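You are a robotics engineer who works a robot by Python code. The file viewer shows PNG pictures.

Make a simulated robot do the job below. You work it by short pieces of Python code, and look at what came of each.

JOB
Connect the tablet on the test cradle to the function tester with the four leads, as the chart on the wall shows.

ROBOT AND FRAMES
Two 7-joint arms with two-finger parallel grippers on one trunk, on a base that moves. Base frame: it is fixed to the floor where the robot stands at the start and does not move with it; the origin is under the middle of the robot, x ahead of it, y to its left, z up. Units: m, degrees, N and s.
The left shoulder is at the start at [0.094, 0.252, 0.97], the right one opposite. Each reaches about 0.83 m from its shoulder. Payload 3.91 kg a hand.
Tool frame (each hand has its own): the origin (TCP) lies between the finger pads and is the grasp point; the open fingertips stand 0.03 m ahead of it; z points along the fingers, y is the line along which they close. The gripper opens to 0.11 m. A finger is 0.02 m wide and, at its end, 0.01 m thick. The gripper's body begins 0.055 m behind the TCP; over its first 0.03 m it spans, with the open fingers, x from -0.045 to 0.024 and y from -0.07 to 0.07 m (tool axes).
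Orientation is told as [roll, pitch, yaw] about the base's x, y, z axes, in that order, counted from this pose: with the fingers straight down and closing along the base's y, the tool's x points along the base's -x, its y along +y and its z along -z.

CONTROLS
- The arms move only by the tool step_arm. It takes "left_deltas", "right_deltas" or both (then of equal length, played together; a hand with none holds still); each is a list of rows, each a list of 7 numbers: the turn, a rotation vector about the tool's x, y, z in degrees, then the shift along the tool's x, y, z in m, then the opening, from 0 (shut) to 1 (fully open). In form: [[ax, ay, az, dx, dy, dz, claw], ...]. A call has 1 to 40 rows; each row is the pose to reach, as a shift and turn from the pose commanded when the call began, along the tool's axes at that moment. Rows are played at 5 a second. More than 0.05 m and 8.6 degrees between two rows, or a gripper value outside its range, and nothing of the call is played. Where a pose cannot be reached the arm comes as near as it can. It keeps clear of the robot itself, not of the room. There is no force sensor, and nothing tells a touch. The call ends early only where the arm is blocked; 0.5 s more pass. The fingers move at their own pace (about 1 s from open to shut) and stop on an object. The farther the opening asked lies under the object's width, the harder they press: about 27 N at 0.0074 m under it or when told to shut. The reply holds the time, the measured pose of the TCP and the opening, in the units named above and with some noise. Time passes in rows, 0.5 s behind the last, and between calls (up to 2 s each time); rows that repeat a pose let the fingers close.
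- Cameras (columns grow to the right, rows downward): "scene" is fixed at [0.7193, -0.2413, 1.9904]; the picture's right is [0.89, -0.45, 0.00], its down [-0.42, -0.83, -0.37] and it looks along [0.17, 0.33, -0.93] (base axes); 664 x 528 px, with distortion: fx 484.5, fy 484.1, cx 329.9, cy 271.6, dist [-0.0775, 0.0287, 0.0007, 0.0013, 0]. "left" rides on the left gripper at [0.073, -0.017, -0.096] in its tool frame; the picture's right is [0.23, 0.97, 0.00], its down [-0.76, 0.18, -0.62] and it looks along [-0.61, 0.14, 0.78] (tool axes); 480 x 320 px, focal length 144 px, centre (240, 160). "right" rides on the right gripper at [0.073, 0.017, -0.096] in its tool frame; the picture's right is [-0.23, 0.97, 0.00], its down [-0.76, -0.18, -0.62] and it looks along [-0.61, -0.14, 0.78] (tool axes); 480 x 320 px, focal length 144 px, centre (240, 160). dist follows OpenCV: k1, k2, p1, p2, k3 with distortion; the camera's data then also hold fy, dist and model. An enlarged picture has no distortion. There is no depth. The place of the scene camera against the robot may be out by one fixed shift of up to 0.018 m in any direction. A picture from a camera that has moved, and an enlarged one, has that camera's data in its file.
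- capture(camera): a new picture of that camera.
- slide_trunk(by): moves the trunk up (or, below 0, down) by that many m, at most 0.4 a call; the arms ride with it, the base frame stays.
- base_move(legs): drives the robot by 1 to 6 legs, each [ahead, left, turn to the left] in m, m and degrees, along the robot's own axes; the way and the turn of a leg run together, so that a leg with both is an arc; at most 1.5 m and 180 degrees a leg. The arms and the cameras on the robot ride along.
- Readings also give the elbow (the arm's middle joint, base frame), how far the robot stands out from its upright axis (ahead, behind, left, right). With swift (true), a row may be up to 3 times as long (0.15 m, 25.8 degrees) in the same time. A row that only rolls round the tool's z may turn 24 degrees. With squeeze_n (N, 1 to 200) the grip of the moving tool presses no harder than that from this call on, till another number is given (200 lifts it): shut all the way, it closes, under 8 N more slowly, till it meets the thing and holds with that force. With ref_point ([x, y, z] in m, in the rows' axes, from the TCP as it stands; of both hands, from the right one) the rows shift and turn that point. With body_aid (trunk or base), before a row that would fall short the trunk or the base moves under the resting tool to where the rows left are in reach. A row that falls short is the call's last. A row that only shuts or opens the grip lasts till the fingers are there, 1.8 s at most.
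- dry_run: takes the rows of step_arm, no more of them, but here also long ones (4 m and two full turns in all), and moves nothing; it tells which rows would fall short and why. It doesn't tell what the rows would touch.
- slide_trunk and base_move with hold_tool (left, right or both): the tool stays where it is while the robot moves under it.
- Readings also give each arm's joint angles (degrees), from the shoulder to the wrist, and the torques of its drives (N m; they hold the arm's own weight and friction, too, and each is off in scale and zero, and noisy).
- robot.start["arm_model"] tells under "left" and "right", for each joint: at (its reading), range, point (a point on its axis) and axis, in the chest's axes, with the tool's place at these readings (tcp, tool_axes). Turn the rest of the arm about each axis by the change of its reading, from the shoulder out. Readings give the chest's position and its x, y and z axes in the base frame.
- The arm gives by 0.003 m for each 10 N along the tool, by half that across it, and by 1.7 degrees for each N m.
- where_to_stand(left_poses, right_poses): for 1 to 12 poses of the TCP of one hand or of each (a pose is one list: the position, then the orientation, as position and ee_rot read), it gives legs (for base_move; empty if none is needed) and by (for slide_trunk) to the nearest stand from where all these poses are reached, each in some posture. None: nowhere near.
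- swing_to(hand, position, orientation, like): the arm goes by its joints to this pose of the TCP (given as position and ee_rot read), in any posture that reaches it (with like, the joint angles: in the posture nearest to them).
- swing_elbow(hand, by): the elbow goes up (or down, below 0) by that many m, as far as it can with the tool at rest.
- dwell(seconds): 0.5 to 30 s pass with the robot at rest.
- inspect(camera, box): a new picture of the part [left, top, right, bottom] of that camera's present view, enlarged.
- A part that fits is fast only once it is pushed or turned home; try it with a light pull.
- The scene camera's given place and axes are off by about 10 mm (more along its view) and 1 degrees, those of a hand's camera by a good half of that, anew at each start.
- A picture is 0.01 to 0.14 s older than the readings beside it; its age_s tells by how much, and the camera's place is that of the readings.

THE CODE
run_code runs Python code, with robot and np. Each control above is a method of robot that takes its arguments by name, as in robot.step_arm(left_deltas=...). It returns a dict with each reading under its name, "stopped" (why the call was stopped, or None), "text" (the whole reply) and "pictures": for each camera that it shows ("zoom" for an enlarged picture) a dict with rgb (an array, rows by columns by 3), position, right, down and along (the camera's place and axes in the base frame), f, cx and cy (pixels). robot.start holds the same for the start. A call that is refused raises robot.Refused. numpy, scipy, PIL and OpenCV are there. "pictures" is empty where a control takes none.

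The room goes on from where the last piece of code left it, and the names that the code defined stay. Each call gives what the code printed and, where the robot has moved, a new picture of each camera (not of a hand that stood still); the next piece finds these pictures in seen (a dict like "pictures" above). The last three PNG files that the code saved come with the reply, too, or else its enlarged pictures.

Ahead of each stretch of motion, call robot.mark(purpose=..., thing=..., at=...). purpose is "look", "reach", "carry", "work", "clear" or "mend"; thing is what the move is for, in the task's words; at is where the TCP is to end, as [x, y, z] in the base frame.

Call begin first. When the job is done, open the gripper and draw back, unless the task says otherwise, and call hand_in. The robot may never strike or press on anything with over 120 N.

Request:
begin()

```text
The code runs in /workdir/runs/start0.
time: 0.0
left_position: [0.4833, 0.3151, 1.0572]
left_ee_rot: [0.1, 0.0, 0.1]
left_finger_gap: 0.1099
left_joint angles: [12.7, 136.4, 45.3, 93.6, 132.1, -96.3, 34.1]
left_joint torques: [12.5, 6.78, 5.39, -5.35, 0.06, -0.1, -0.03]
left_elbow: [0.2194, 0.4656, 1.1941]
right_position: [0.4514, -0.1736, 1.1134]
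right_ee_rot: [-0.1, 0.0, -0.1]
right_finger_gap: 0.11
right_joint angles: [166.4, 33.4, -84.2, 89.8, -54.7, 115.2, -113.8]
right_joint torques: [14.73, -2.42, 6.09, -3.67, -0.03, 0.09, -0.12]
right_elbow: [0.3191, -0.4109, 1.1563]
trunk travel left (down, up): [-0.228, 0.286]
robot x, y, heading: [0.0013, 0.0013, 0.1]
stands out: [0.535, 0.323, 0.547, 0.481]
chest position: [0.0789, 0.0001, 0.9815]
chest axes: [[0.7947, 0.0, -0.6071], [0.0, 1.0, 0.0], [0.6071, 0.0, 0.7947]]
at 0 s; pictures: scene, right, left
```

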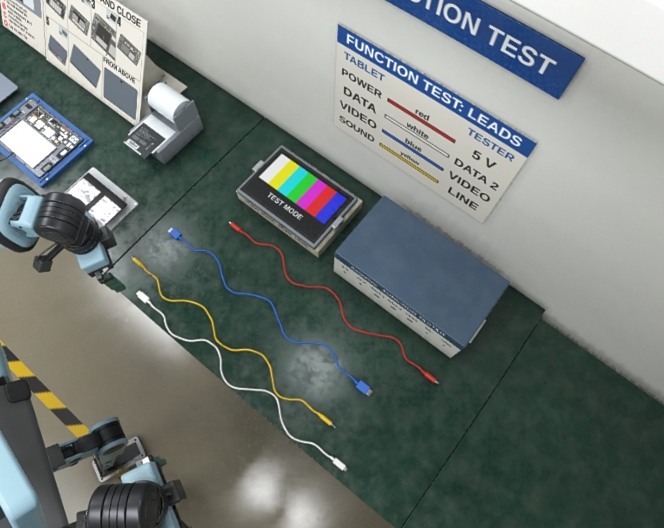

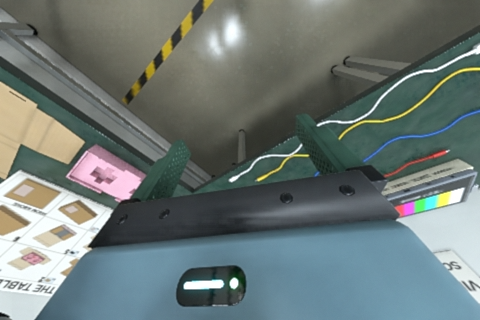

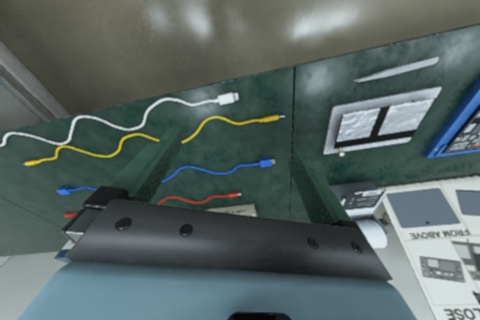

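```python
import json
from PIL import Image
print(robot.start.keys())
print(robot.start['arm_model'])
for k,v in robot.start['pictures'].items():
    print(k,{a:b for a,b in v.items() if a!='rgb'})
r=robot.inspect(camera='scene',box=[320,10,550,230]); Image.fromarray(r['pictures']['zoom']['rgb']).save('a.png')
print(r['text']); print({a:b for a,b in r['pictures']['zoom'].items() if a!='rgb'}, r['pictures']['zoom']['rgb'].shape)
r=robot.inspect(camera='scene',box=[225,135,375,265]); Image.fromarray(r['pictures']['zoom']['rgb']).save('b.png')
r=robot.inspect(camera='scene',box=[325,230,475,370]); Image.fromarray(r['pictures']['zoom']['rgb']).save('c.png')
```

```text
dict_keys(['stopped', 'text', 'time', 'left_position', 'left_ee_rot', 'left_finger_gap', 'left_joint angles', 'left_joint torques', 'left_elbow', 'right_position', 'right_ee_rot', 'right_finger_gap', 'right_joint angles', 'right_joint torques', 'right_elbow', 'trunk travel left (down, up)', 'robot x, y, heading', 'stands out', 'chest position', 'chest axes', 'pictures', 'arm_model'])
{'left': {'at': [12.71, 136.37, 45.34, 93.64, 132.09, -96.34, 34.11], 'range': [[-66.0, 170.0], [-23.0, 147.0], [-147.0, 147.0], [2.0, 144.0], [-164.0, 164.0], [-115.0, 115.0], [-172.0, 172.0]], 'point': [[0.02, 0.182, 0.0], [0.02, 0.252, 0.0], [0.0041, 0.3209, 0.0705], [-0.0157, 0.4662, 0.254], [0.0383, 0.4311, 0.3341], [0.1609, 0.3146, 0.4567], [0.1943, 0.3146, 0.413]], 'axis': [[0.0, -1.0, 0.0], [0.9755, 0.0, 0.2201], [0.1593, -0.69, -0.7061], [0.8006, 0.5088, -0.3166], [-0.5867, 0.5576, -0.5873], [-0.4459, -0.8278, -0.3406], [-0.6071, 0.0001, 0.7946]], 'slides': [False, False, False, False, False, False, False], 'tcp': [0.2762, 0.3145, 0.3058], 'tool_axes': [[-0.7946, 0.0004, -0.6071], [0.0003, 1.0, 0.0001], [0.6071, -0.0001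, -0.7946]]}, 'right': {'at': [166.36, 33.45, -84.19, 89.84, -54.67, 115.16, -113.75], 'range': [[-66.0, 170.0], [-23.0, 147.0], [-147.0, 147.0], [2.0, 144.0], [-164.0, 164.0], [-115.0, 115.0], [-172.0, 172.0]], 'point': [[0.02, -0.182, 0.0], [0.02, -0.252, 0.0], [0.0396, -0.307, 0.081], [0.0864, -0.4105, 0.2866], [0.0954, -0.3457, 0.3658], [0.102, -0.1726, 0.4826], [0.1354, -0.1726, 0.4389]], 'axis': [[0.0, -1.0, 0.0], [0.9718, 0.0, -0.2358], [0.1967, -0.5512, 0.8109], [-0.98, -0.0844, 0.1804], [0.0315, 0.8286, 0.559], [-0.7271, 0.4027, -0.556], [0.6073, -0.0003, -0.7944]], 'slides': [False, False, False, False, False, False, False], 'tcp': [0.2174, -0.1727, 0.3316], 'tool_axes': [[-0.7944, -0.0001, -0.6073], [0.0001, 1.0, -0.0002], [0.6073, -0.0003, -0.7944]]}}
scene {'position': array([ 0.7193, -0.2413,  1.9904]), 'right': array([ 0.8914, -0.4531,  0.    ]), 'down': array([-0.4208, -0.8278, -0.371 ]), 'along': array([ 0.1681,  0.3308, -0.9286]), 'f': 484.5, 'cx': 329.9, 'cy': 271.6, 'fy': 484.1, 'dist': array([-0.0775,  0.0287,  0.0007,  0.0013,  0.    ]), 'model': 'radial', 'age_s': 0.121}
right {'position': array([ 0.3804, -0.1561,  1.2088]), 'right': array([2.271e-01, 9.739e-01, 2.000e-04]), 'down': array([ 0.7619, -0.1778,  0.6228]), 'along': array([ 0.6066, -0.1413, -0.7824]), 'f': 143.8, 'cx': 240.0, 'cy': 160.0, 'age_s': 0.034}
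left {'position': array([0.4109, 0.297 , 1.1533]), 'right': array([-2.277e-01,  9.737e-01,  1.000e-04]), 'down': array([0.7606, 0.1778, 0.6243]), 'along': array([ 0.6079,  0.1422, -0.7811]), 'f': 143.8, 'cx': 240.0, 'cy': 160.0, 'age_s': 0.025}
2.28 times; it has an f, cx and cy of its own
{'position': array([ 0.7193, -0.2413,  1.9904]), 'right': array([ 0.8914, -0.4531,  0.    ]), 'down': array([-0.4208, -0.8278, -0.371 ]), 'along': array([ 0.1681,  0.3308, -0.9286]), 'f': 1107.0, 'cx': 84.1, 'cy': 618.7, 'age_s': 0.121} (524, 664, 3)
at 0 s; pictures: a.png, b.png, c.png
```

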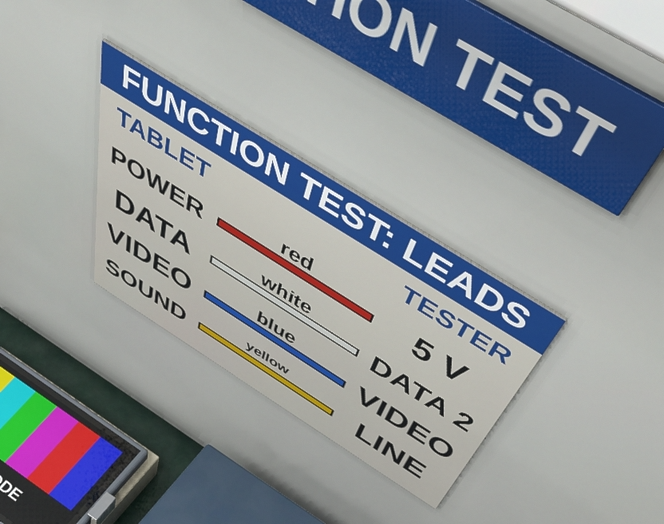

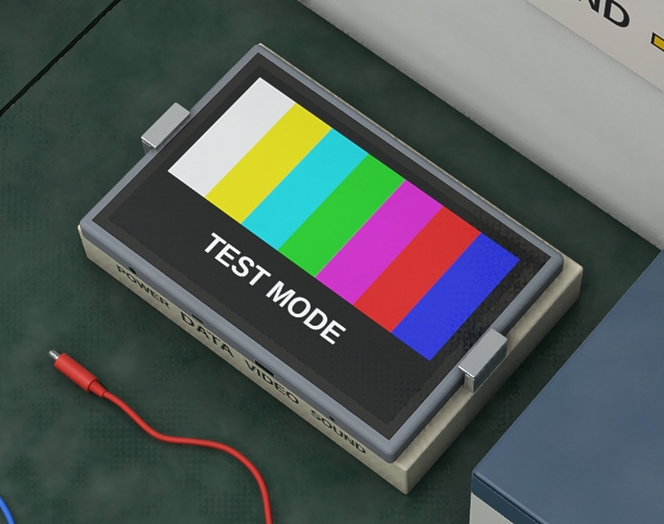

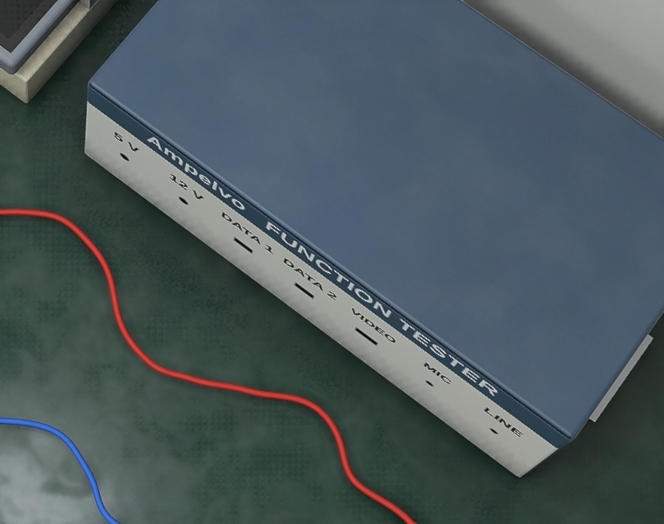

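```python
import cv2
def zoom(cam,cx,cy,w=110,h=None):
    h=h or w*(528/664 if cam=='scene' else 2/3)
    r=robot.inspect(camera=cam,box=[cx-w/2,cy-h/2,cx+w/2,cy+h/2])
    return r['pictures']['zoom']
def save(p,n,s=1):
    im=p['rgb'] if isinstance(p,dict) else p
    if s!=1: im=cv2.resize(im,None,fx=s,fy=s,interpolation=cv2.INTER_CUBIC)
    Image.fromarray(np.ascontiguousarray(im)).save(n)
Z={}
for n,(x,y) in dict(redL=(238,228),blueL=(177,236),yelL=(140,264),whL=(145,299),redR=(430,377),blueR=(363,388),yelR=(327,421),whR=(340,464)).items():
    Z[n]=zoom('scene',x,y,110)
    print(n,Z[n]['f'],Z[n]['cx'],Z[n]['cy'],Z[n]['rgb'].shape)
def crop(p,c=None,s=110,k=3):
    im=p['rgb']; H,W=im.shape[:2]; c=c or (W//2,H//2)
    return cv2.resize(im[c[1]-s:c[1]+s,c[0]-s:c[0]+s],None,fx=k,fy=k,interpolation=cv2.INTER_CUBIC)
a=[crop(Z[n],k=2.5) for n in Z]
save(np.vstack([np.hstack(a[:2]),np.hstack(a[2:4])]),'a.png')
save(np.vstack([np.hstack(a[4:6]),np.hstack(a[6:8])]),'b.png')
Z['tab']=zoom('scene',280,222,110); save(Z['tab'],'c.png',2)
```

```text
redL 2870.0 881.1 523.0 (524, 664, 3)
blueL 2837.2 1239.3 474.4 (524, 664, 3)
yelL 2811.2 1452.2 307.3 (524, 664, 3)
whL 2815.5 1423.9 99.3 (524, 664, 3)
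redR 2839.0 -260.3 -362.3 (524, 664, 3)
blueR 2855.8 135.1 -429.9 (524, 664, 3)
yelR 2833.5 349.8 -620.8 (524, 664, 3)
whR 2798.0 273.6 -864.9 (524, 664, 3)
at 0 s; pictures: a.png, b.png, c.png
```

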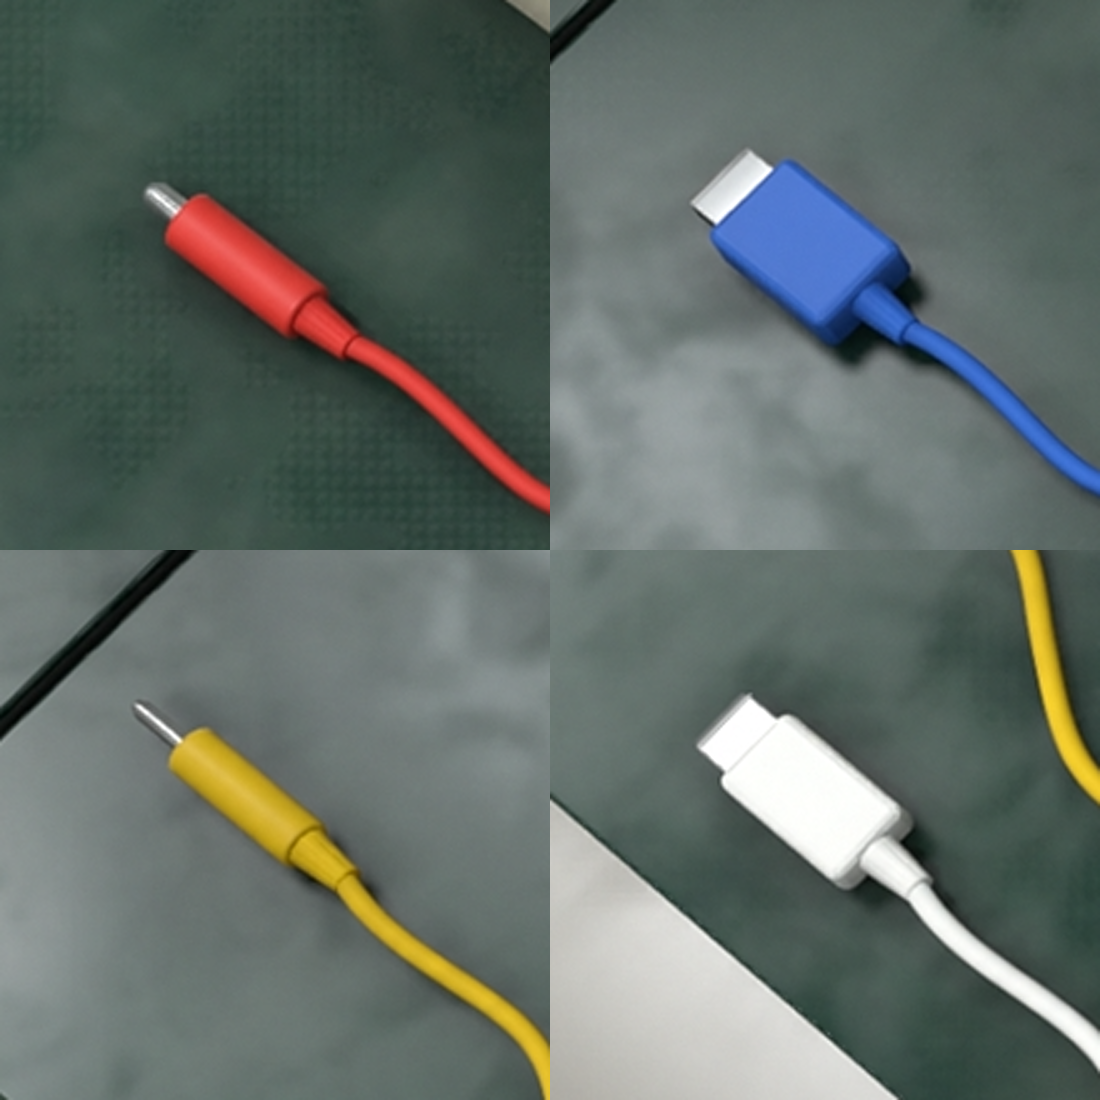

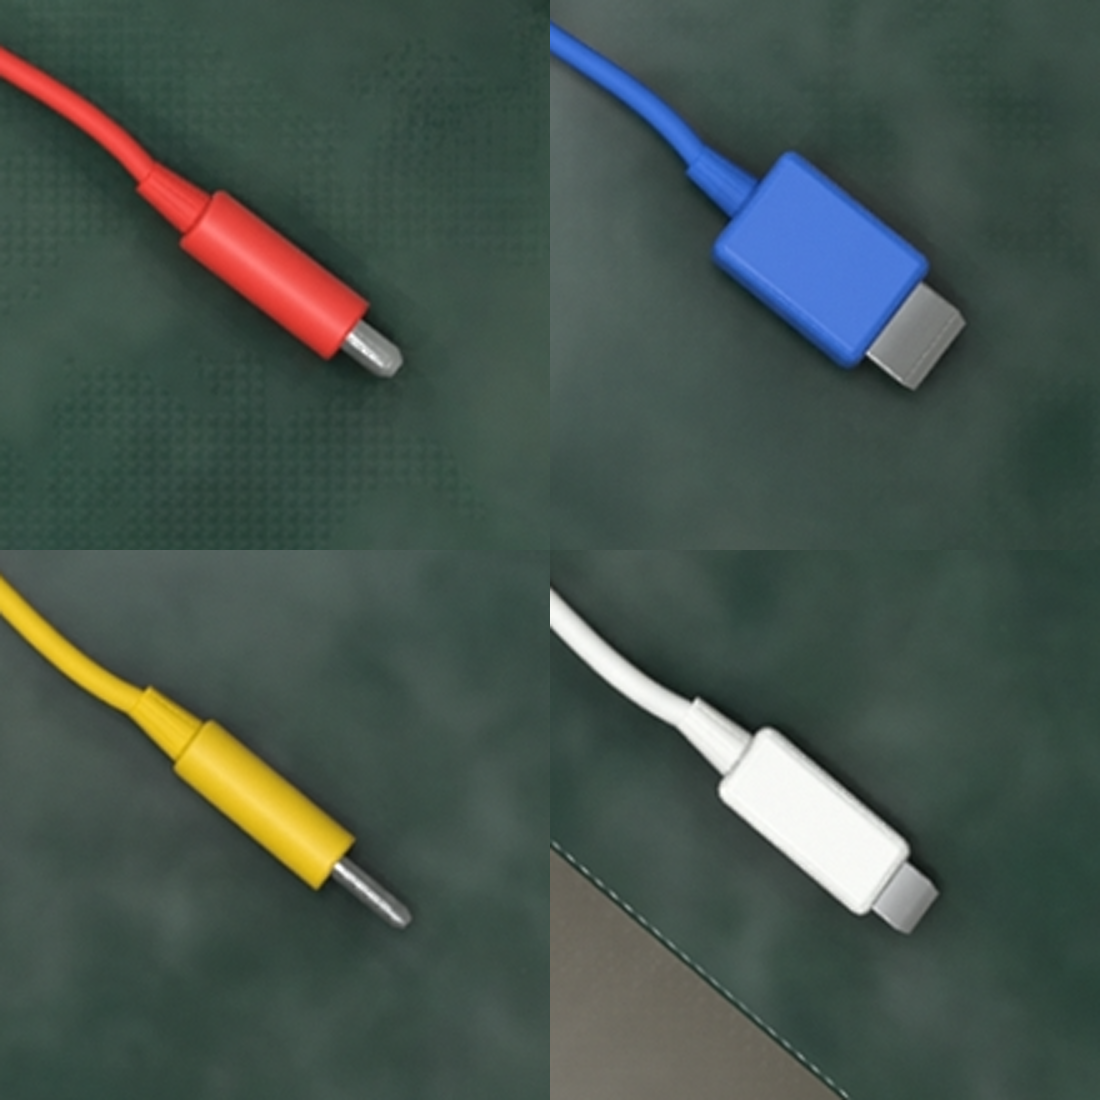

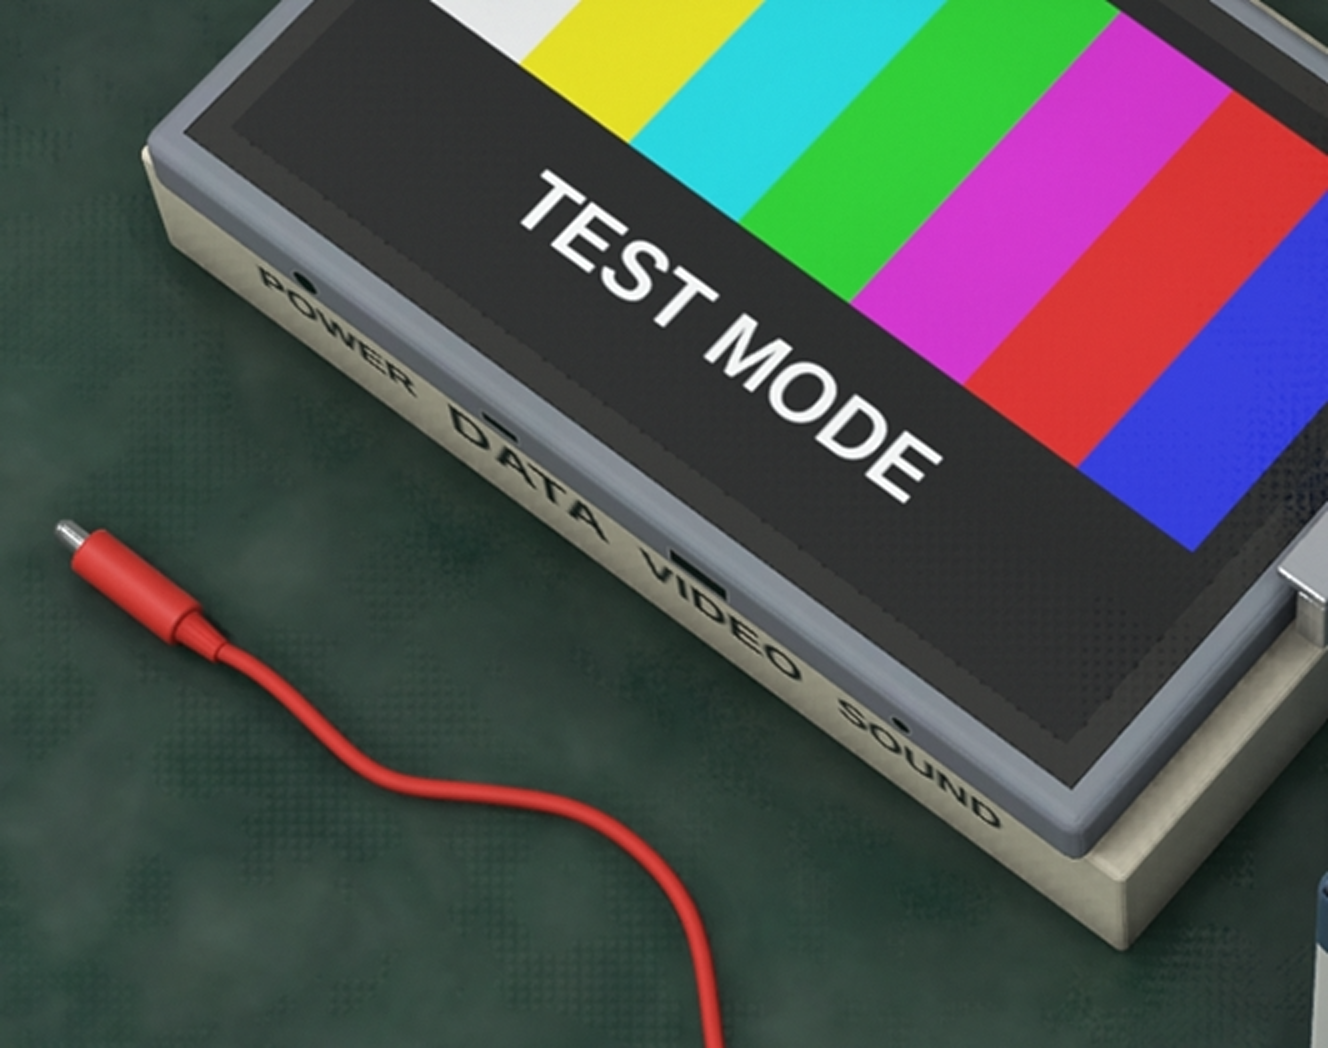

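```python
Z['L1']=zoom('left',250,125,110); save(Z['L1'],'a.png',2)
Z['L2']=zoom('left',225,190,130); save(Z['L2'],'b.png',2)
Z['R1']=zoom('right',425,180,110); save(Z['R1'],'c.png',2)
for n in ['L1','L2','R1']: print({a:b for a,b in Z[n].items() if a!='rgb'},Z[n]['rgb'].shape)
```

```text
{'position': array([0.4109, 0.297 , 1.1533]), 'right': array([-2.277e-01,  9.737e-01,  1.000e-04]), 'down': array([0.7606, 0.1778, 0.6243]), 'along': array([ 0.6079,  0.1422, -0.7811]), 'f': 626.9, 'cx': 196.4, 'cy': 312.6, 'age_s': 0.025} (320, 480, 3)
{'position': array([0.4109, 0.297 , 1.1533]), 'right': array([-2.277e-01,  9.737e-01,  1.000e-04]), 'down': array([0.7606, 0.1778, 0.6243]), 'along': array([ 0.6079,  0.1422, -0.7811]), 'f': 530.9, 'cx': 295.4, 'cy': 49.2, 'age_s': 0.025} (320, 480, 3)
{'position': array([ 0.3804, -0.1561,  1.2088]), 'right': array([2.271e-01, 9.739e-01, 2.000e-04]), 'down': array([ 0.7619, -0.1778,  0.6228]), 'along': array([ 0.6066, -0.1413, -0.7824]), 'f': 626.9, 'cx': -566.3, 'cy': 72.8, 'age_s': 0.034} (320, 480, 3)
at 0 s; pictures: a.png, b.png, c.png
```

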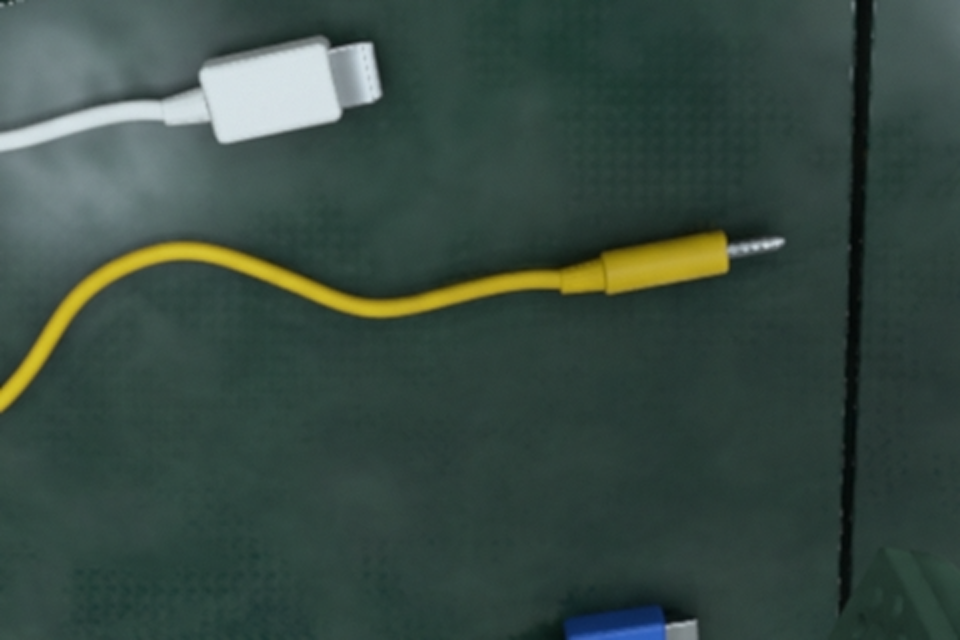

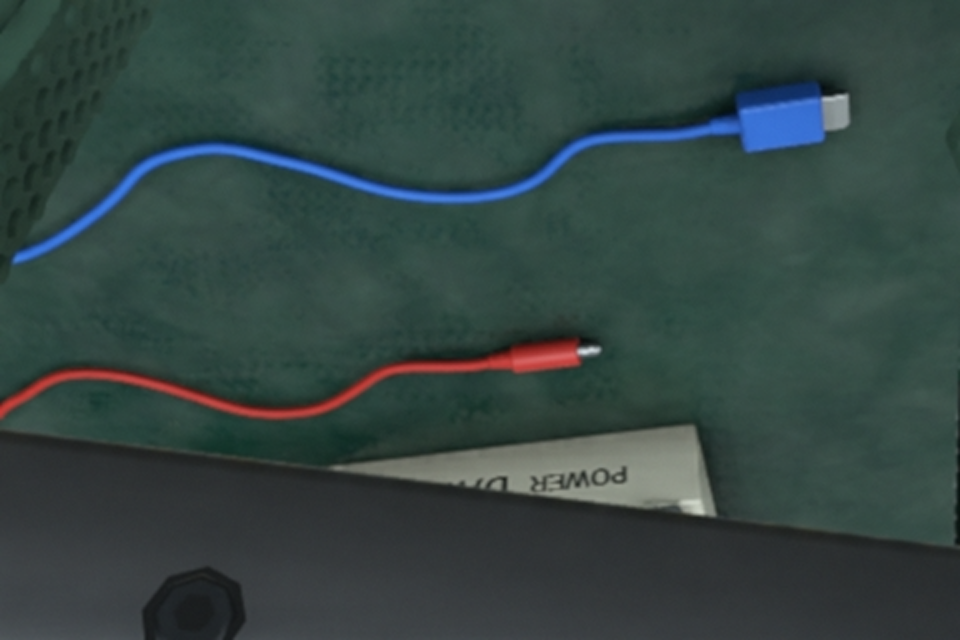

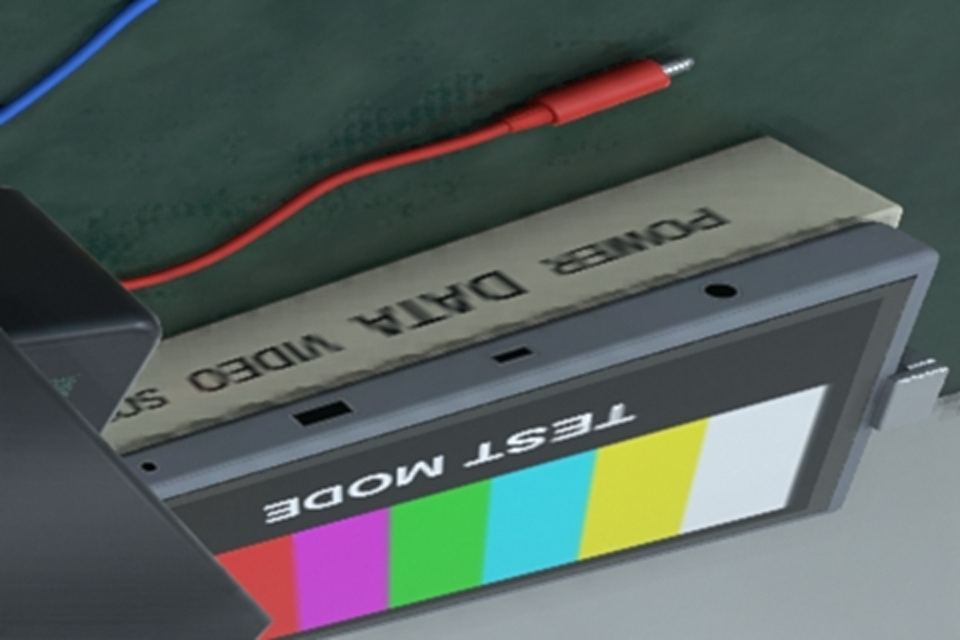

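```python
from scipy.spatial.transform import Rotation as Rot
from scipy.optimize import least_squares
np.set_printoptions(precision=4,suppress=True,linewidth=150)
def camR(p): return np.array([p['right'],p['down'],p['along']]).T
def ray(p,u,v):
    d=camR(p)@np.array([(u-p['cx'])/p['f'],(v-p['cy'])/p['f'],1.]); return np.array(p['position']),d/np.linalg.norm(d)
def tri(rs):
    A=np.zeros((3,3));b=np.zeros(3)
    for o,d in rs:
        M=np.eye(3)-np.outer(d,d);A+=M;b+=M@o
    X=np.linalg.solve(A,b)
    return X,[float(np.round(np.linalg.norm(np.cross(X-o,d))*1000,1)) for o,d in rs]
def onz(r,z):
    o,d=r; return o+d*(z-o[2])/d[2]
def t25(x,y): return (222+(x%550)/2.5,152+(y%550)/2.5)
obs={
'redLtip':[('redL',*t25(149,188)),('L2',600/2,349/2),('R1',693/2,63/2)],
'yelLtip':[('yelL',*t25(135,703)),('L1',784/2,241/2)],
'whLtip':[('whL',*t25(723,718)),('L1',378/2,71/2)],
'blueLtip':[('blueL',*t25(719,177)),('L2',849/2,109/2)],
'POWER':[('tab',305/2,283/2),('R1',720/2,291/2)],
'DATA':[('tab',500/2,427/2),('R1',512/2,355/2)],
'VIDEO':[('tab',698/2,574/2),('R1',323/2,413/2)],
'SOUND':[('tab',900/2,724/2),('R1',149/2,467/2)],
'cradleBL':[('tab',172/2,243/2),('L2',695/2,425/2),('R1',768/2,137/2)],
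}
for n,o in obs.items():
    print(n,*tri([ray(Z[a],u,v) for a,u,v in o]))
Z['R2']=zoom('right',255,168,90); save(Z['R2'],'a.png',2)
Z['L3']=zoom('left',60,180,120); save(Z['L3'],'b.png',2)
Z['tes']=zoom('scene',395,315,130); save(Z['tes'],'c.png',2)
```

```text
redLtip [0.7529 0.3872 0.8723] [11.4, 6.9, 9.1]
yelLtip [0.4916 0.4034 0.9028] [5.4, 5.4]
whLtip [0.4777 0.3103 0.8987] [1.0, 1.0]
blueLtip [0.6046 0.4337 0.8901] [6.7, 6.7]
POWER [0.8246 0.4058 0.9023] [7.8, 7.8]
DATA [0.8473 0.355  0.9017] [7.6, 7.6]
VIDEO [0.8698 0.3042 0.9011] [7.4, 7.4]
SOUND [0.8923 0.2531 0.9008] [7.4, 7.4]
cradleBL [0.8032 0.444  0.8663] [11.8, 7.2, 9.3]
at 0 s; pictures: a.png, b.png, c.png
```

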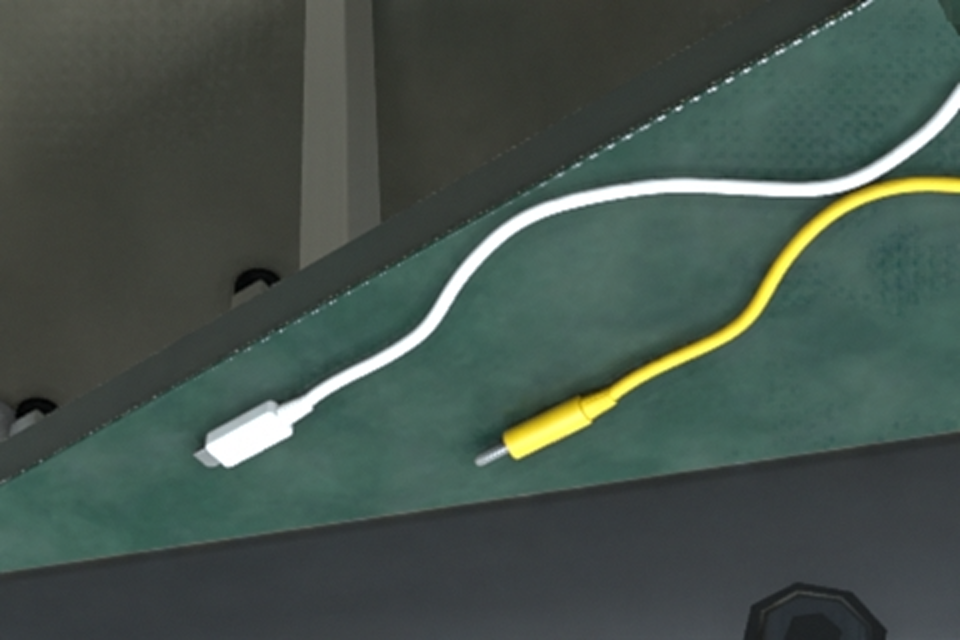

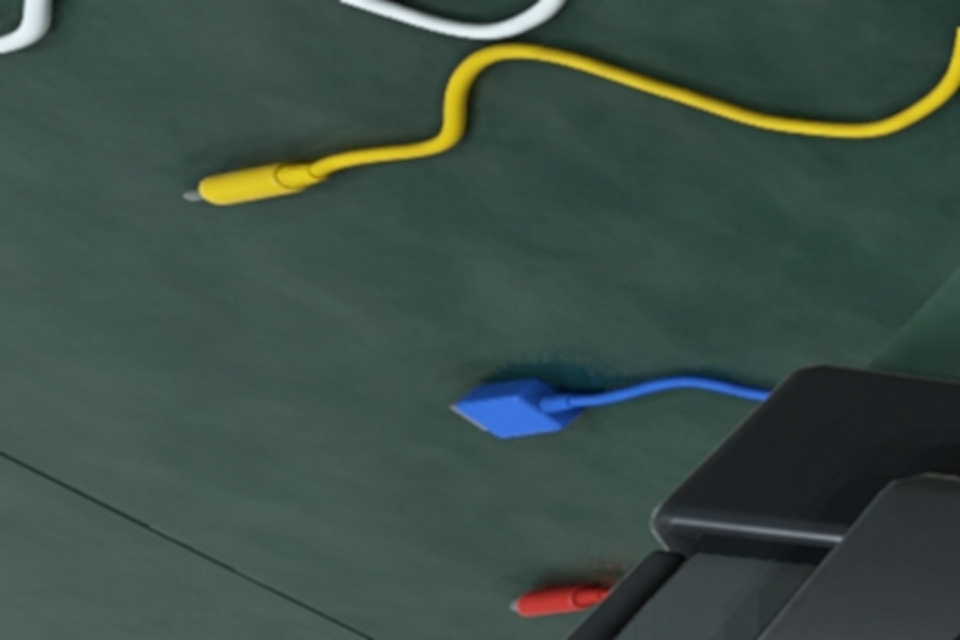

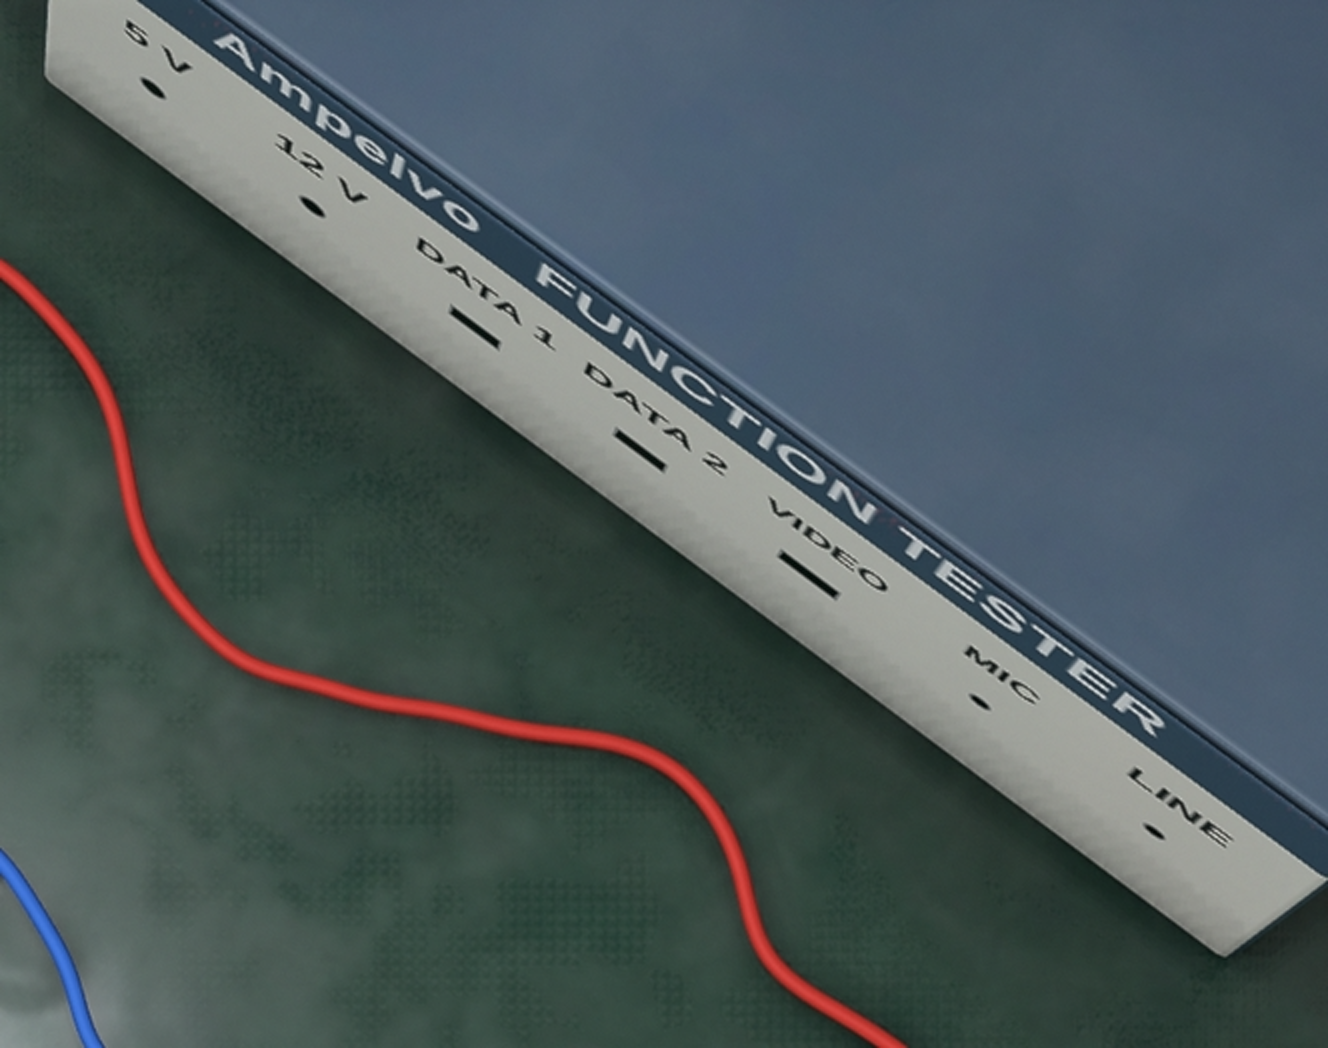

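```python
obs.update({
'whRtip':[('whR',*t25(924,914)),('R2',199/2,459/2)],
'yelRtip':[('yelR',*t25(409,923)),('R2',476/2,463/2),('L3',184/2,197/2)],
'redRtip':[('redR',*t25(399,369)),('L3',511/2,606/2)],
'blueRtip':[('blueR',*t25(940,357))],
'yelRrear':[('yelR',*t25(197,744)),('R2',586/2,409/2),('L3',290/2,177/2)],
'yelLrear':[('yelL',*t25(307,846)),('L1',604/2,272/2)],
'yelLfront':[('yelL',*t25(188,750)),('L1',726/2,252/2)],
'redLrear':[('redL',*t25(309,315)),('L2',512/2,360/2),('R1',549/2,109/2)],
'redRrear':[('redR',*t25(202,217))],
'cradleBR':[('tab',1125/2,950/2)],
'tesBL':[('tes',46/2,78/2)],'tesBR':[('tes',1225/2,957/2)],
})
hz={'redLtip':.0055,'yelLtip':.005,'whLtip':.004,'blueLtip':.005,'cradleBL':0,'whRtip':.004,'yelRtip':.005,'redRtip':.0055,'blueRtip':.005,'yelRrear':.005,'yelLrear':.005,'yelLfront':.005,'redLrear':.0055,'redRrear':.0055,'cradleBR':0,'tesBL':0,'tesBR':0}
def which(a): return 'left' if a[0]=='L' and a[1].isdigit() else 'right' if a[0]=='R' and a[1].isdigit() else 'scene'
names=list(obs)
def corr(p,e):
    q=dict(p); R=camR(p); R2=R@Rot.from_rotvec(e[3:]).as_matrix()
    q['position']=p['position']+R@e[:3]; q['right'],q['down'],q['along']=R2.T; return q
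def proj(p,X):
    c=(np.asarray(X)-p['position'])@camR(p); return np.stack([p['cx']+p['f']*c[...,0]/c[...,2],p['cy']+p['f']*c[...,1]/c[...,2]],-1)
def res0(x):
    E=dict(scene=x[:6],left=x[6:12],right=x[12:18]); zt=x[18]; P=x[19:].reshape(-1,3); r=[]
    for n,X in zip(names,P):
        for a,u,v in obs[n]: r+=list((proj(corr(Z[a],E[which(a)]),X)-[u,v])/1.0)
        if n in hz: r.append((X[2]-zt-hz[n])/0.001)
    for n in ['DATA','VIDEO','SOUND']: r.append((P[names.index(n),2]-P[names.index('POWER'),2])/0.0003)
    r+=list(x[:3]/.012)+list(x[3:6]/.012)+list(x[6:9]/.004)+list(x[9:12]/.007)+list(x[12:15]/.004)+list(x[15:18]/.007)
    return np.array(r)
x0=np.r_[np.zeros(18),0.87,np.concatenate([onz(ray(Z[obs[n][0][0]],*obs[n][0][1:]),0.88) for n in names])]
s=least_squares(res0,x0,x_scale=0.01); x=s.x
print(s.cost,x[:6],x[6:12],x[12:18],x[18],np.sqrt(np.diag(np.linalg.inv(s.jac.T@s.jac)))[:19])
P0=dict(zip(names,x[19:].reshape(-1,3)))
d=P0['POWER']-P0['SOUND']; yaw=np.arctan2(-d[0],d[1]); print(np.degrees(yaw))
d2=P0['tesBL']-P0['tesBR']; print(np.degrees(np.arctan2(-d2[0],d2[1])))
B=Rot.from_euler('z',yaw).as_matrix()
for n in names: print(n,P0[n],P0[n]@B)
E0=dict(scene=x[:6],left=x[6:12],right=x[12:18]); zt=x[18]
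```

```text
10.361798898021146 [-0.0032  0.0024  0.01   -0.0096  0.0092  0.0092] [ 0.003  -0.0038 -0.0007  0.0045 -0.0027  0.0074] [-0.0014  0.0055  0.0006 -0.0099  0.0023 -0.0053] 0.8621992037527166 [0.006  0.0069 0.0078 0.0052 0.004  0.0046 0.0036 0.0031 0.0031 0.0035 0.0034 0.0037 0.0034 0.0031 0.003  0.0049 0.0042 0.0035 0.0048]
23.72177322568467
23.708816954748354
redLtip [0.7564 0.3829 0.8678] [0.8466 0.0462 0.8678]
yelLtip [0.495  0.4133 0.8674] [0.6195 0.1792 0.8674]
whLtip [0.4795 0.3129 0.8661] [0.5649 0.0936 0.8661]
blueLtip [0.6109 0.4368 0.8675] [0.735  0.1541 0.8675]
POWER [0.8233 0.3871 0.9114] [0.9095 0.0231 0.9114]
DATA [0.8454 0.3371 0.9114] [ 0.9096 -0.0314  0.9114]
VIDEO [0.8672 0.2873 0.9114] [ 0.9095 -0.0858  0.9114]
SOUND [0.8891 0.2374 0.9114] [ 0.9095 -0.1403  0.9114]
cradleBL [0.8062 0.4387 0.8624] [0.9146 0.0773 0.8624]
whRtip [ 0.7422 -0.2809  0.8663] [ 0.5665 -0.5558  0.8663]
yelRtip [ 0.763  -0.1922  0.8673] [ 0.6212 -0.483   0.8673]
redRtip [ 1.0155 -0.2155  0.8674] [ 0.843  -0.6058  0.8674]
blueRtip [ 0.8675 -0.1631  0.8672] [ 0.7286 -0.4984  0.8672]
yelRrear [ 0.7466 -0.1545  0.8669] [ 0.6214 -0.4418  0.8669]
yelLrear [0.5119 0.3749 0.8667] [0.6195 0.1373 0.8667]
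yelLfront [0.5003 0.4009 0.8675] [0.6193 0.1657 0.8675]
redLrear [0.7706 0.3484 0.8675] [0.8457 0.0089 0.8675]
redRrear [ 1.0006 -0.1816  0.8677] [ 0.843  -0.5688  0.8677]
cradleBR [0.9157 0.1904 0.8622] [ 0.915  -0.1941  0.8622]
tesBL [0.9333 0.1403 0.8622] [ 0.9109 -0.247   0.8622]
tesBR [ 1.073  -0.1778  0.8622] [ 0.9108 -0.5944  0.8622]
at 0 s; pictures: none, as the robot has not moved
```

```python
def onplane(r,n,c):
    o,d=r; return o+d*(c-o@n)/(d@n)
U,W=B[:,0],B[:,1]
pt=corr(Z['tes'],E0['scene'])
for n,(u,v) in {'5V':(153,88),'12V':(312,207),'D1':(475,328),'D2':(640,450),'TVIDEO':(808,575),'MIC':(980,702),'LINE':(1154,831),'stripe':(1325,880),'top':(1328,830)}.items():
    X=onplane(ray(pt,u/2,v/2),U,0.9108); P0[n]=X; print(n,X@B)
pe=corr(Z['whR'],E0['scene']); print('edge',onz(ray(pe,*t25(551,843)),zt)@B,onz(ray(pe,*t25(846,1097)),zt)@B)
Z['f1']=zoom('left',240,185,280); save(Z['f1'],'a.png',2)
Z['f2']=zoom('scene',70,240,140); save(Z['f2'],'b.png',1.5)
Z['f3']=zoom('scene',110,440,220); save(Z['f3'],'c.png',1.5)
```

```text
5V [ 0.9108 -0.2786  0.9069]
12V [ 0.9108 -0.326   0.9062]
D1 [ 0.9108 -0.3736  0.9061]
D2 [ 0.9108 -0.4209  0.9063]
TVIDEO [ 0.9108 -0.4682  0.906 ]
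MIC [ 0.9108 -0.5157  0.9063]
LINE [ 0.9108 -0.5628  0.9062]
stripe [ 0.9108 -0.5951  0.9493]
top [ 0.9108 -0.5874  0.9766]
edge [ 0.5397 -0.5067  0.8622] [ 0.5399 -0.5621  0.8622]
at 0 s; pictures: a.png, b.png, c.png
```

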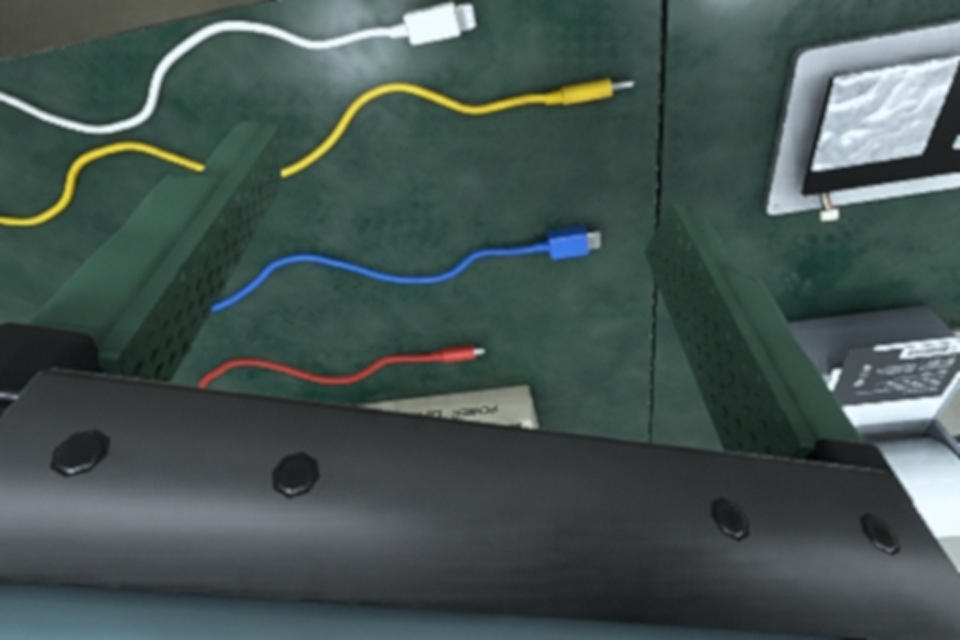

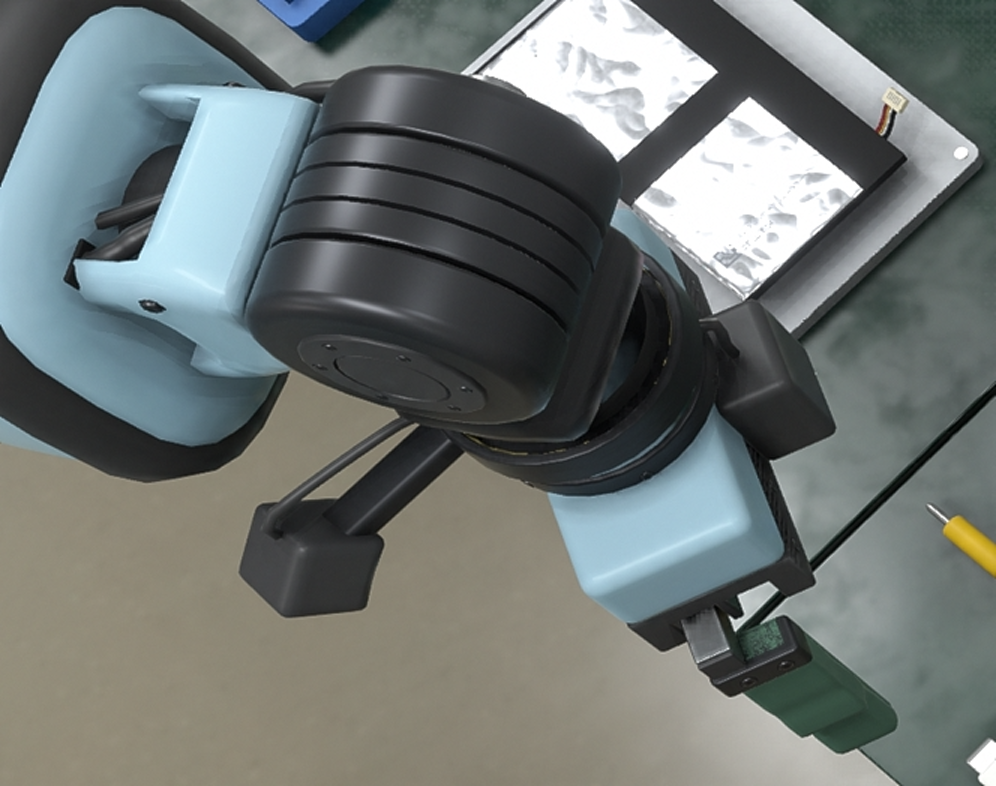

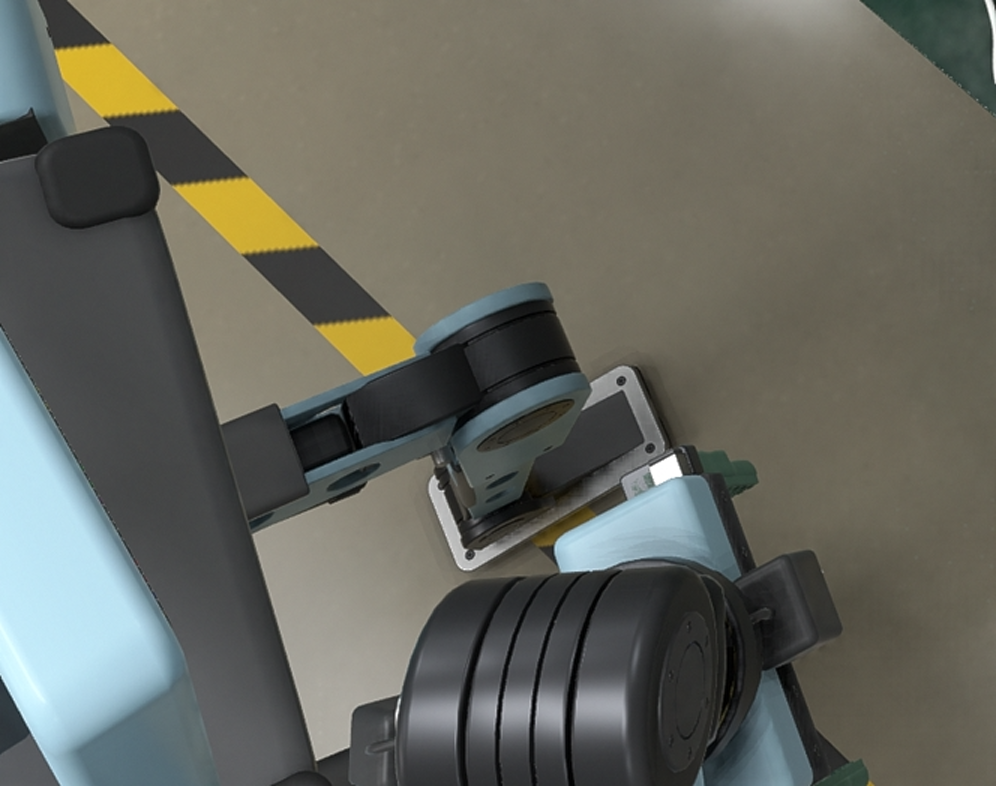

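```python
R0=np.diag([-1.,1,-1])
def e2R(e): return Rot.from_euler('xyz',e,degrees=True).as_matrix()@R0
def R2e(R): return Rot.from_matrix(R@R0.T).as_euler('xyz',degrees=True)
YAW=np.degrees(yaw)
pf=corr(Z['f3'],E0['scene'])
for y in (0.1,0.15): print('knee',onplane(ray(pf,575/1.5,350/1.5),np.array([0,1.,0]),y))
print('toe',onz(ray(pf,650/1.5,400/1.5),0.02))
pf=corr(Z['f2'],E0['scene']); T=np.array(robot.start['left_position'])
for n,uv,dz in [('rail front low',(815,587),.055),('rail rear low',(665,650),.055),('rail front top',(808,560),.07),('body top front',(755,510),.12),('body top rear',(590,585),.12),('fingertip f',(897,722),-.03),('fingertip r',(842,754),-.03),('mount',(790,620),.055)]:
    print(n,onz(ray(pf,uv[0]/1.5,uv[1]/1.5),T[2]+dz)-T)
def pose(u,w,z,yw,th=15):
    R=e2R([0,-th,YAW+yw]); return list(B@np.array([u,w,z])-R[:,2]*0.027)+[0,-th,YAW+yw]
Lp=[pose(.846,.023,.867,90),pose(.735,.13,.867,90),pose(.62,.15,.867,90),pose(.565,.07,.867,90),pose(.895,.023,.911,0),pose(.895,-.14,.911,0),pose(.895,-.42,.906,0)]
Rp=[pose(.843,-.583,.867,-90),pose(.729,-.47,.867,-90),pose(.62,-.455,.867,-90),pose(.566,-.535,.867,-90),pose(.895,-.279,.906,0),pose(.895,-.563,.906,0),pose(.895,-.03,.911,0)]
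print(robot.where_to_stand(left_poses=Lp,right_poses=Rp))
print(robot.where_to_stand(left_poses=Lp[:-1],right_poses=Rp[:-1]))
Z['u1']=zoom('right',300,100,240); save(Z['u1'],'a.png',2)
```

```text
knee [0.2094 0.1    0.4812]
knee [0.1345 0.15   0.2598]
toe [0.0991 0.132  0.02  ]
rail front low [ 0.0232 -0.055   0.055 ]
rail rear low [-0.0211 -0.0539  0.055 ]
rail front top [ 0.0277 -0.0547  0.07  ]
body top front [ 0.0317 -0.0633  0.12  ]
body top rear [-0.0142 -0.064   0.12  ]
fingertip f [ 0.0108 -0.0617 -0.03  ]
fingertip r [-0.0078 -0.0639 -0.03  ]
mount [ 0.0135 -0.0615  0.055 ]
{'stopped': None, 'text': 'legs: None\nby: None', 'legs': None, 'by': None, 'pictures': {}}
{'stopped': None, 'text': 'legs: [[0.3, 0.075, 0.0], [0.0, 0.0, 15.0]]\nby: 0.2', 'legs': [[0.3, 0.075, 0.0], [0.0, 0.0, 15.0]], 'by': 0.2, 'pictures': {}}
at 0 s; pictures: scene, a.png
```

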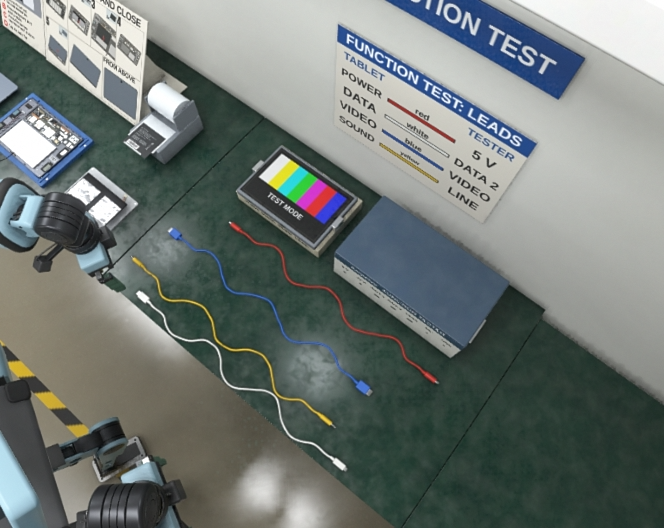

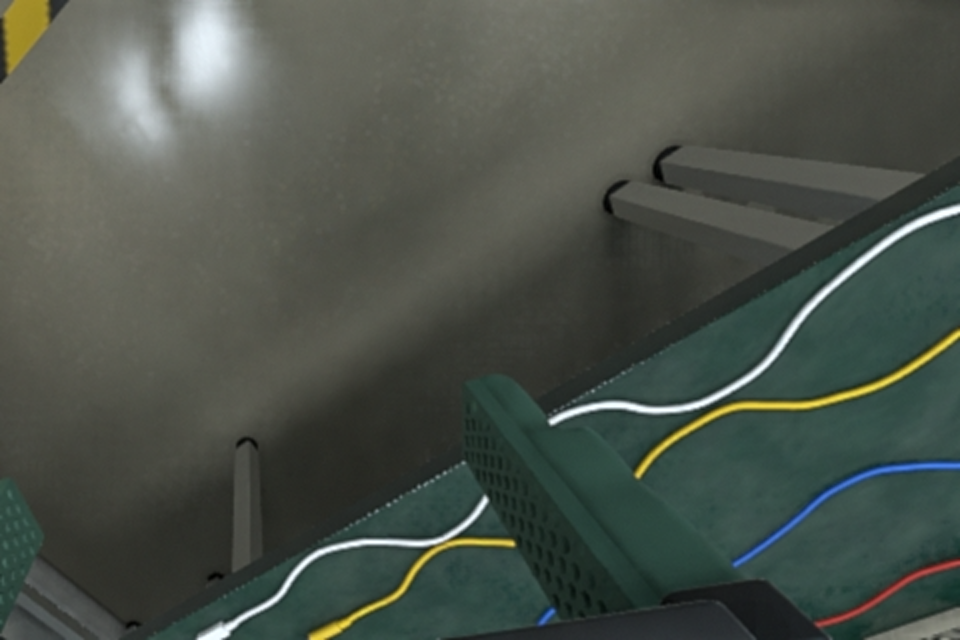

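```python
AM=robot.start['arm_model']
def fk(h,q):
    m=AM[h]; R=np.eye(3); t=np.zeros(3); pts=[]
    for i in range(7):
        a=np.array(m['axis'][i]); p=np.array(m['point'][i]); pts.append(R@p+t)
        Ri=Rot.from_rotvec(a/np.linalg.norm(a)*np.radians(q[i]-m['at'][i])).as_matrix()
        t=R@(p-Ri@p)+t; R=R@Ri
    return R@np.array(m['tcp'])+t,R@np.array(m['tool_axes']).T,pts
CA=np.array(robot.start['chest axes']).T; CP=np.array(robot.start['chest position'])
print(CA@fk('left',AM['left']['at'])[1], CA@fk('left',AM['left']['at'])[0]+CP)
def ik(h,p,R,q0,cp,ca):
    pc=ca.T@(p-cp); Rc=ca.T@R; rg=np.array(AM[h]['range']); mid=rg.mean(1); hw=(rg[:,1]-rg[:,0])/2
    def f(q):
        a,b,_=fk(h,q); return np.r_[(a-pc)*1000,Rot.from_matrix(b@Rc.T).as_rotvec()*300,(q-q0)*0.004,((q-mid)/hw)**5*0.5]
    s=least_squares(f,np.clip(q0,rg[:,0]+.01,rg[:,1]-.01),bounds=(rg[:,0],rg[:,1]),max_nfev=40); return s.x,np.linalg.norm(s.fun[:6])
def study(ub,wb,up):
    cp=B@(np.array([ub,wb,0])+CP+[0,0,up]); ca=B@CA
    for h,Ps in (('left',[Lp[0],Lp[4],Lp[1],Lp[2],Lp[5],pose(.566,-.535,.867,-90),pose(.895,-.03,.911,0)]),('right',[Rp[0],Rp[4],Rp[1],Rp[2],Rp[5],pose(.565,.07,.867,90),pose(.895,-.42,.906,0)])):
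        q=np.array(AM[h]['at'])
        for P in Ps:
            q,e=ik(h,np.array(P[:3]),e2R(P[3:]),q,cp,ca); print(h,np.round(q).astype(int),round(e,1),(cp+ca@fk(h,q)[2][3])@B)
study(.25,-.25,.22)
```

```text
[[-1.      0.0003  0.0001]
 [ 0.0004  1.     -0.0001]
 [-0.0001 -0.0001 -1.    ]] [0.484  0.3146 1.0568]
left [-50 146  66  84  85 -80 142] 0.0 [0.6372 0.164  1.1897]
left [-45 138  66  89  85 -61  49] 0.0 [0.6084 0.2061 1.2133]
left [-38 123  50 111  78 -74 146] 0.0 [0.5447 0.2677 1.2231]
left [-31 106  41 133  67 -79 152] 0.0 [0.4534 0.3175 1.2089]
left [-61 147  90  94  69 -75  63] 44.6 [0.6371 0.1582 1.1465]
left [-66 147  80 132  64 -47  13] 294.7 [0.6308 0.1586 1.1158]
left [-49 143  73  89  81 -66  55] 0.0 [0.627  0.1808 1.1977]
right [ 124   43 -105   85 -102   83  -45] 0.0 [ 0.6087 -0.7058  1.1675]
right [ 125   11 -100   74 -103   73 -113] 0.0 [ 0.6767 -0.5357  1.1707]
right [ 125   39 -107  112 -103   88  -15] 0.0 [ 0.6214 -0.6882  1.1683]
right [ 125   40 -111  132 -106   89    5] 0.0 [ 0.6174 -0.694   1.167 ]
right [ 130   48 -107   88  -98   64 -137] 0.0 [ 0.5901 -0.7289  1.1918]
right [ 100  -23  -90   80 -121   77 -168] 44.7 [ 0.6054 -0.3442  1.0518]
right [ 110   31  -77   87 -117   84 -126] 0.0 [ 0.633  -0.6497  1.1071]
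at 0 s; pictures: none, as the robot has not moved
```

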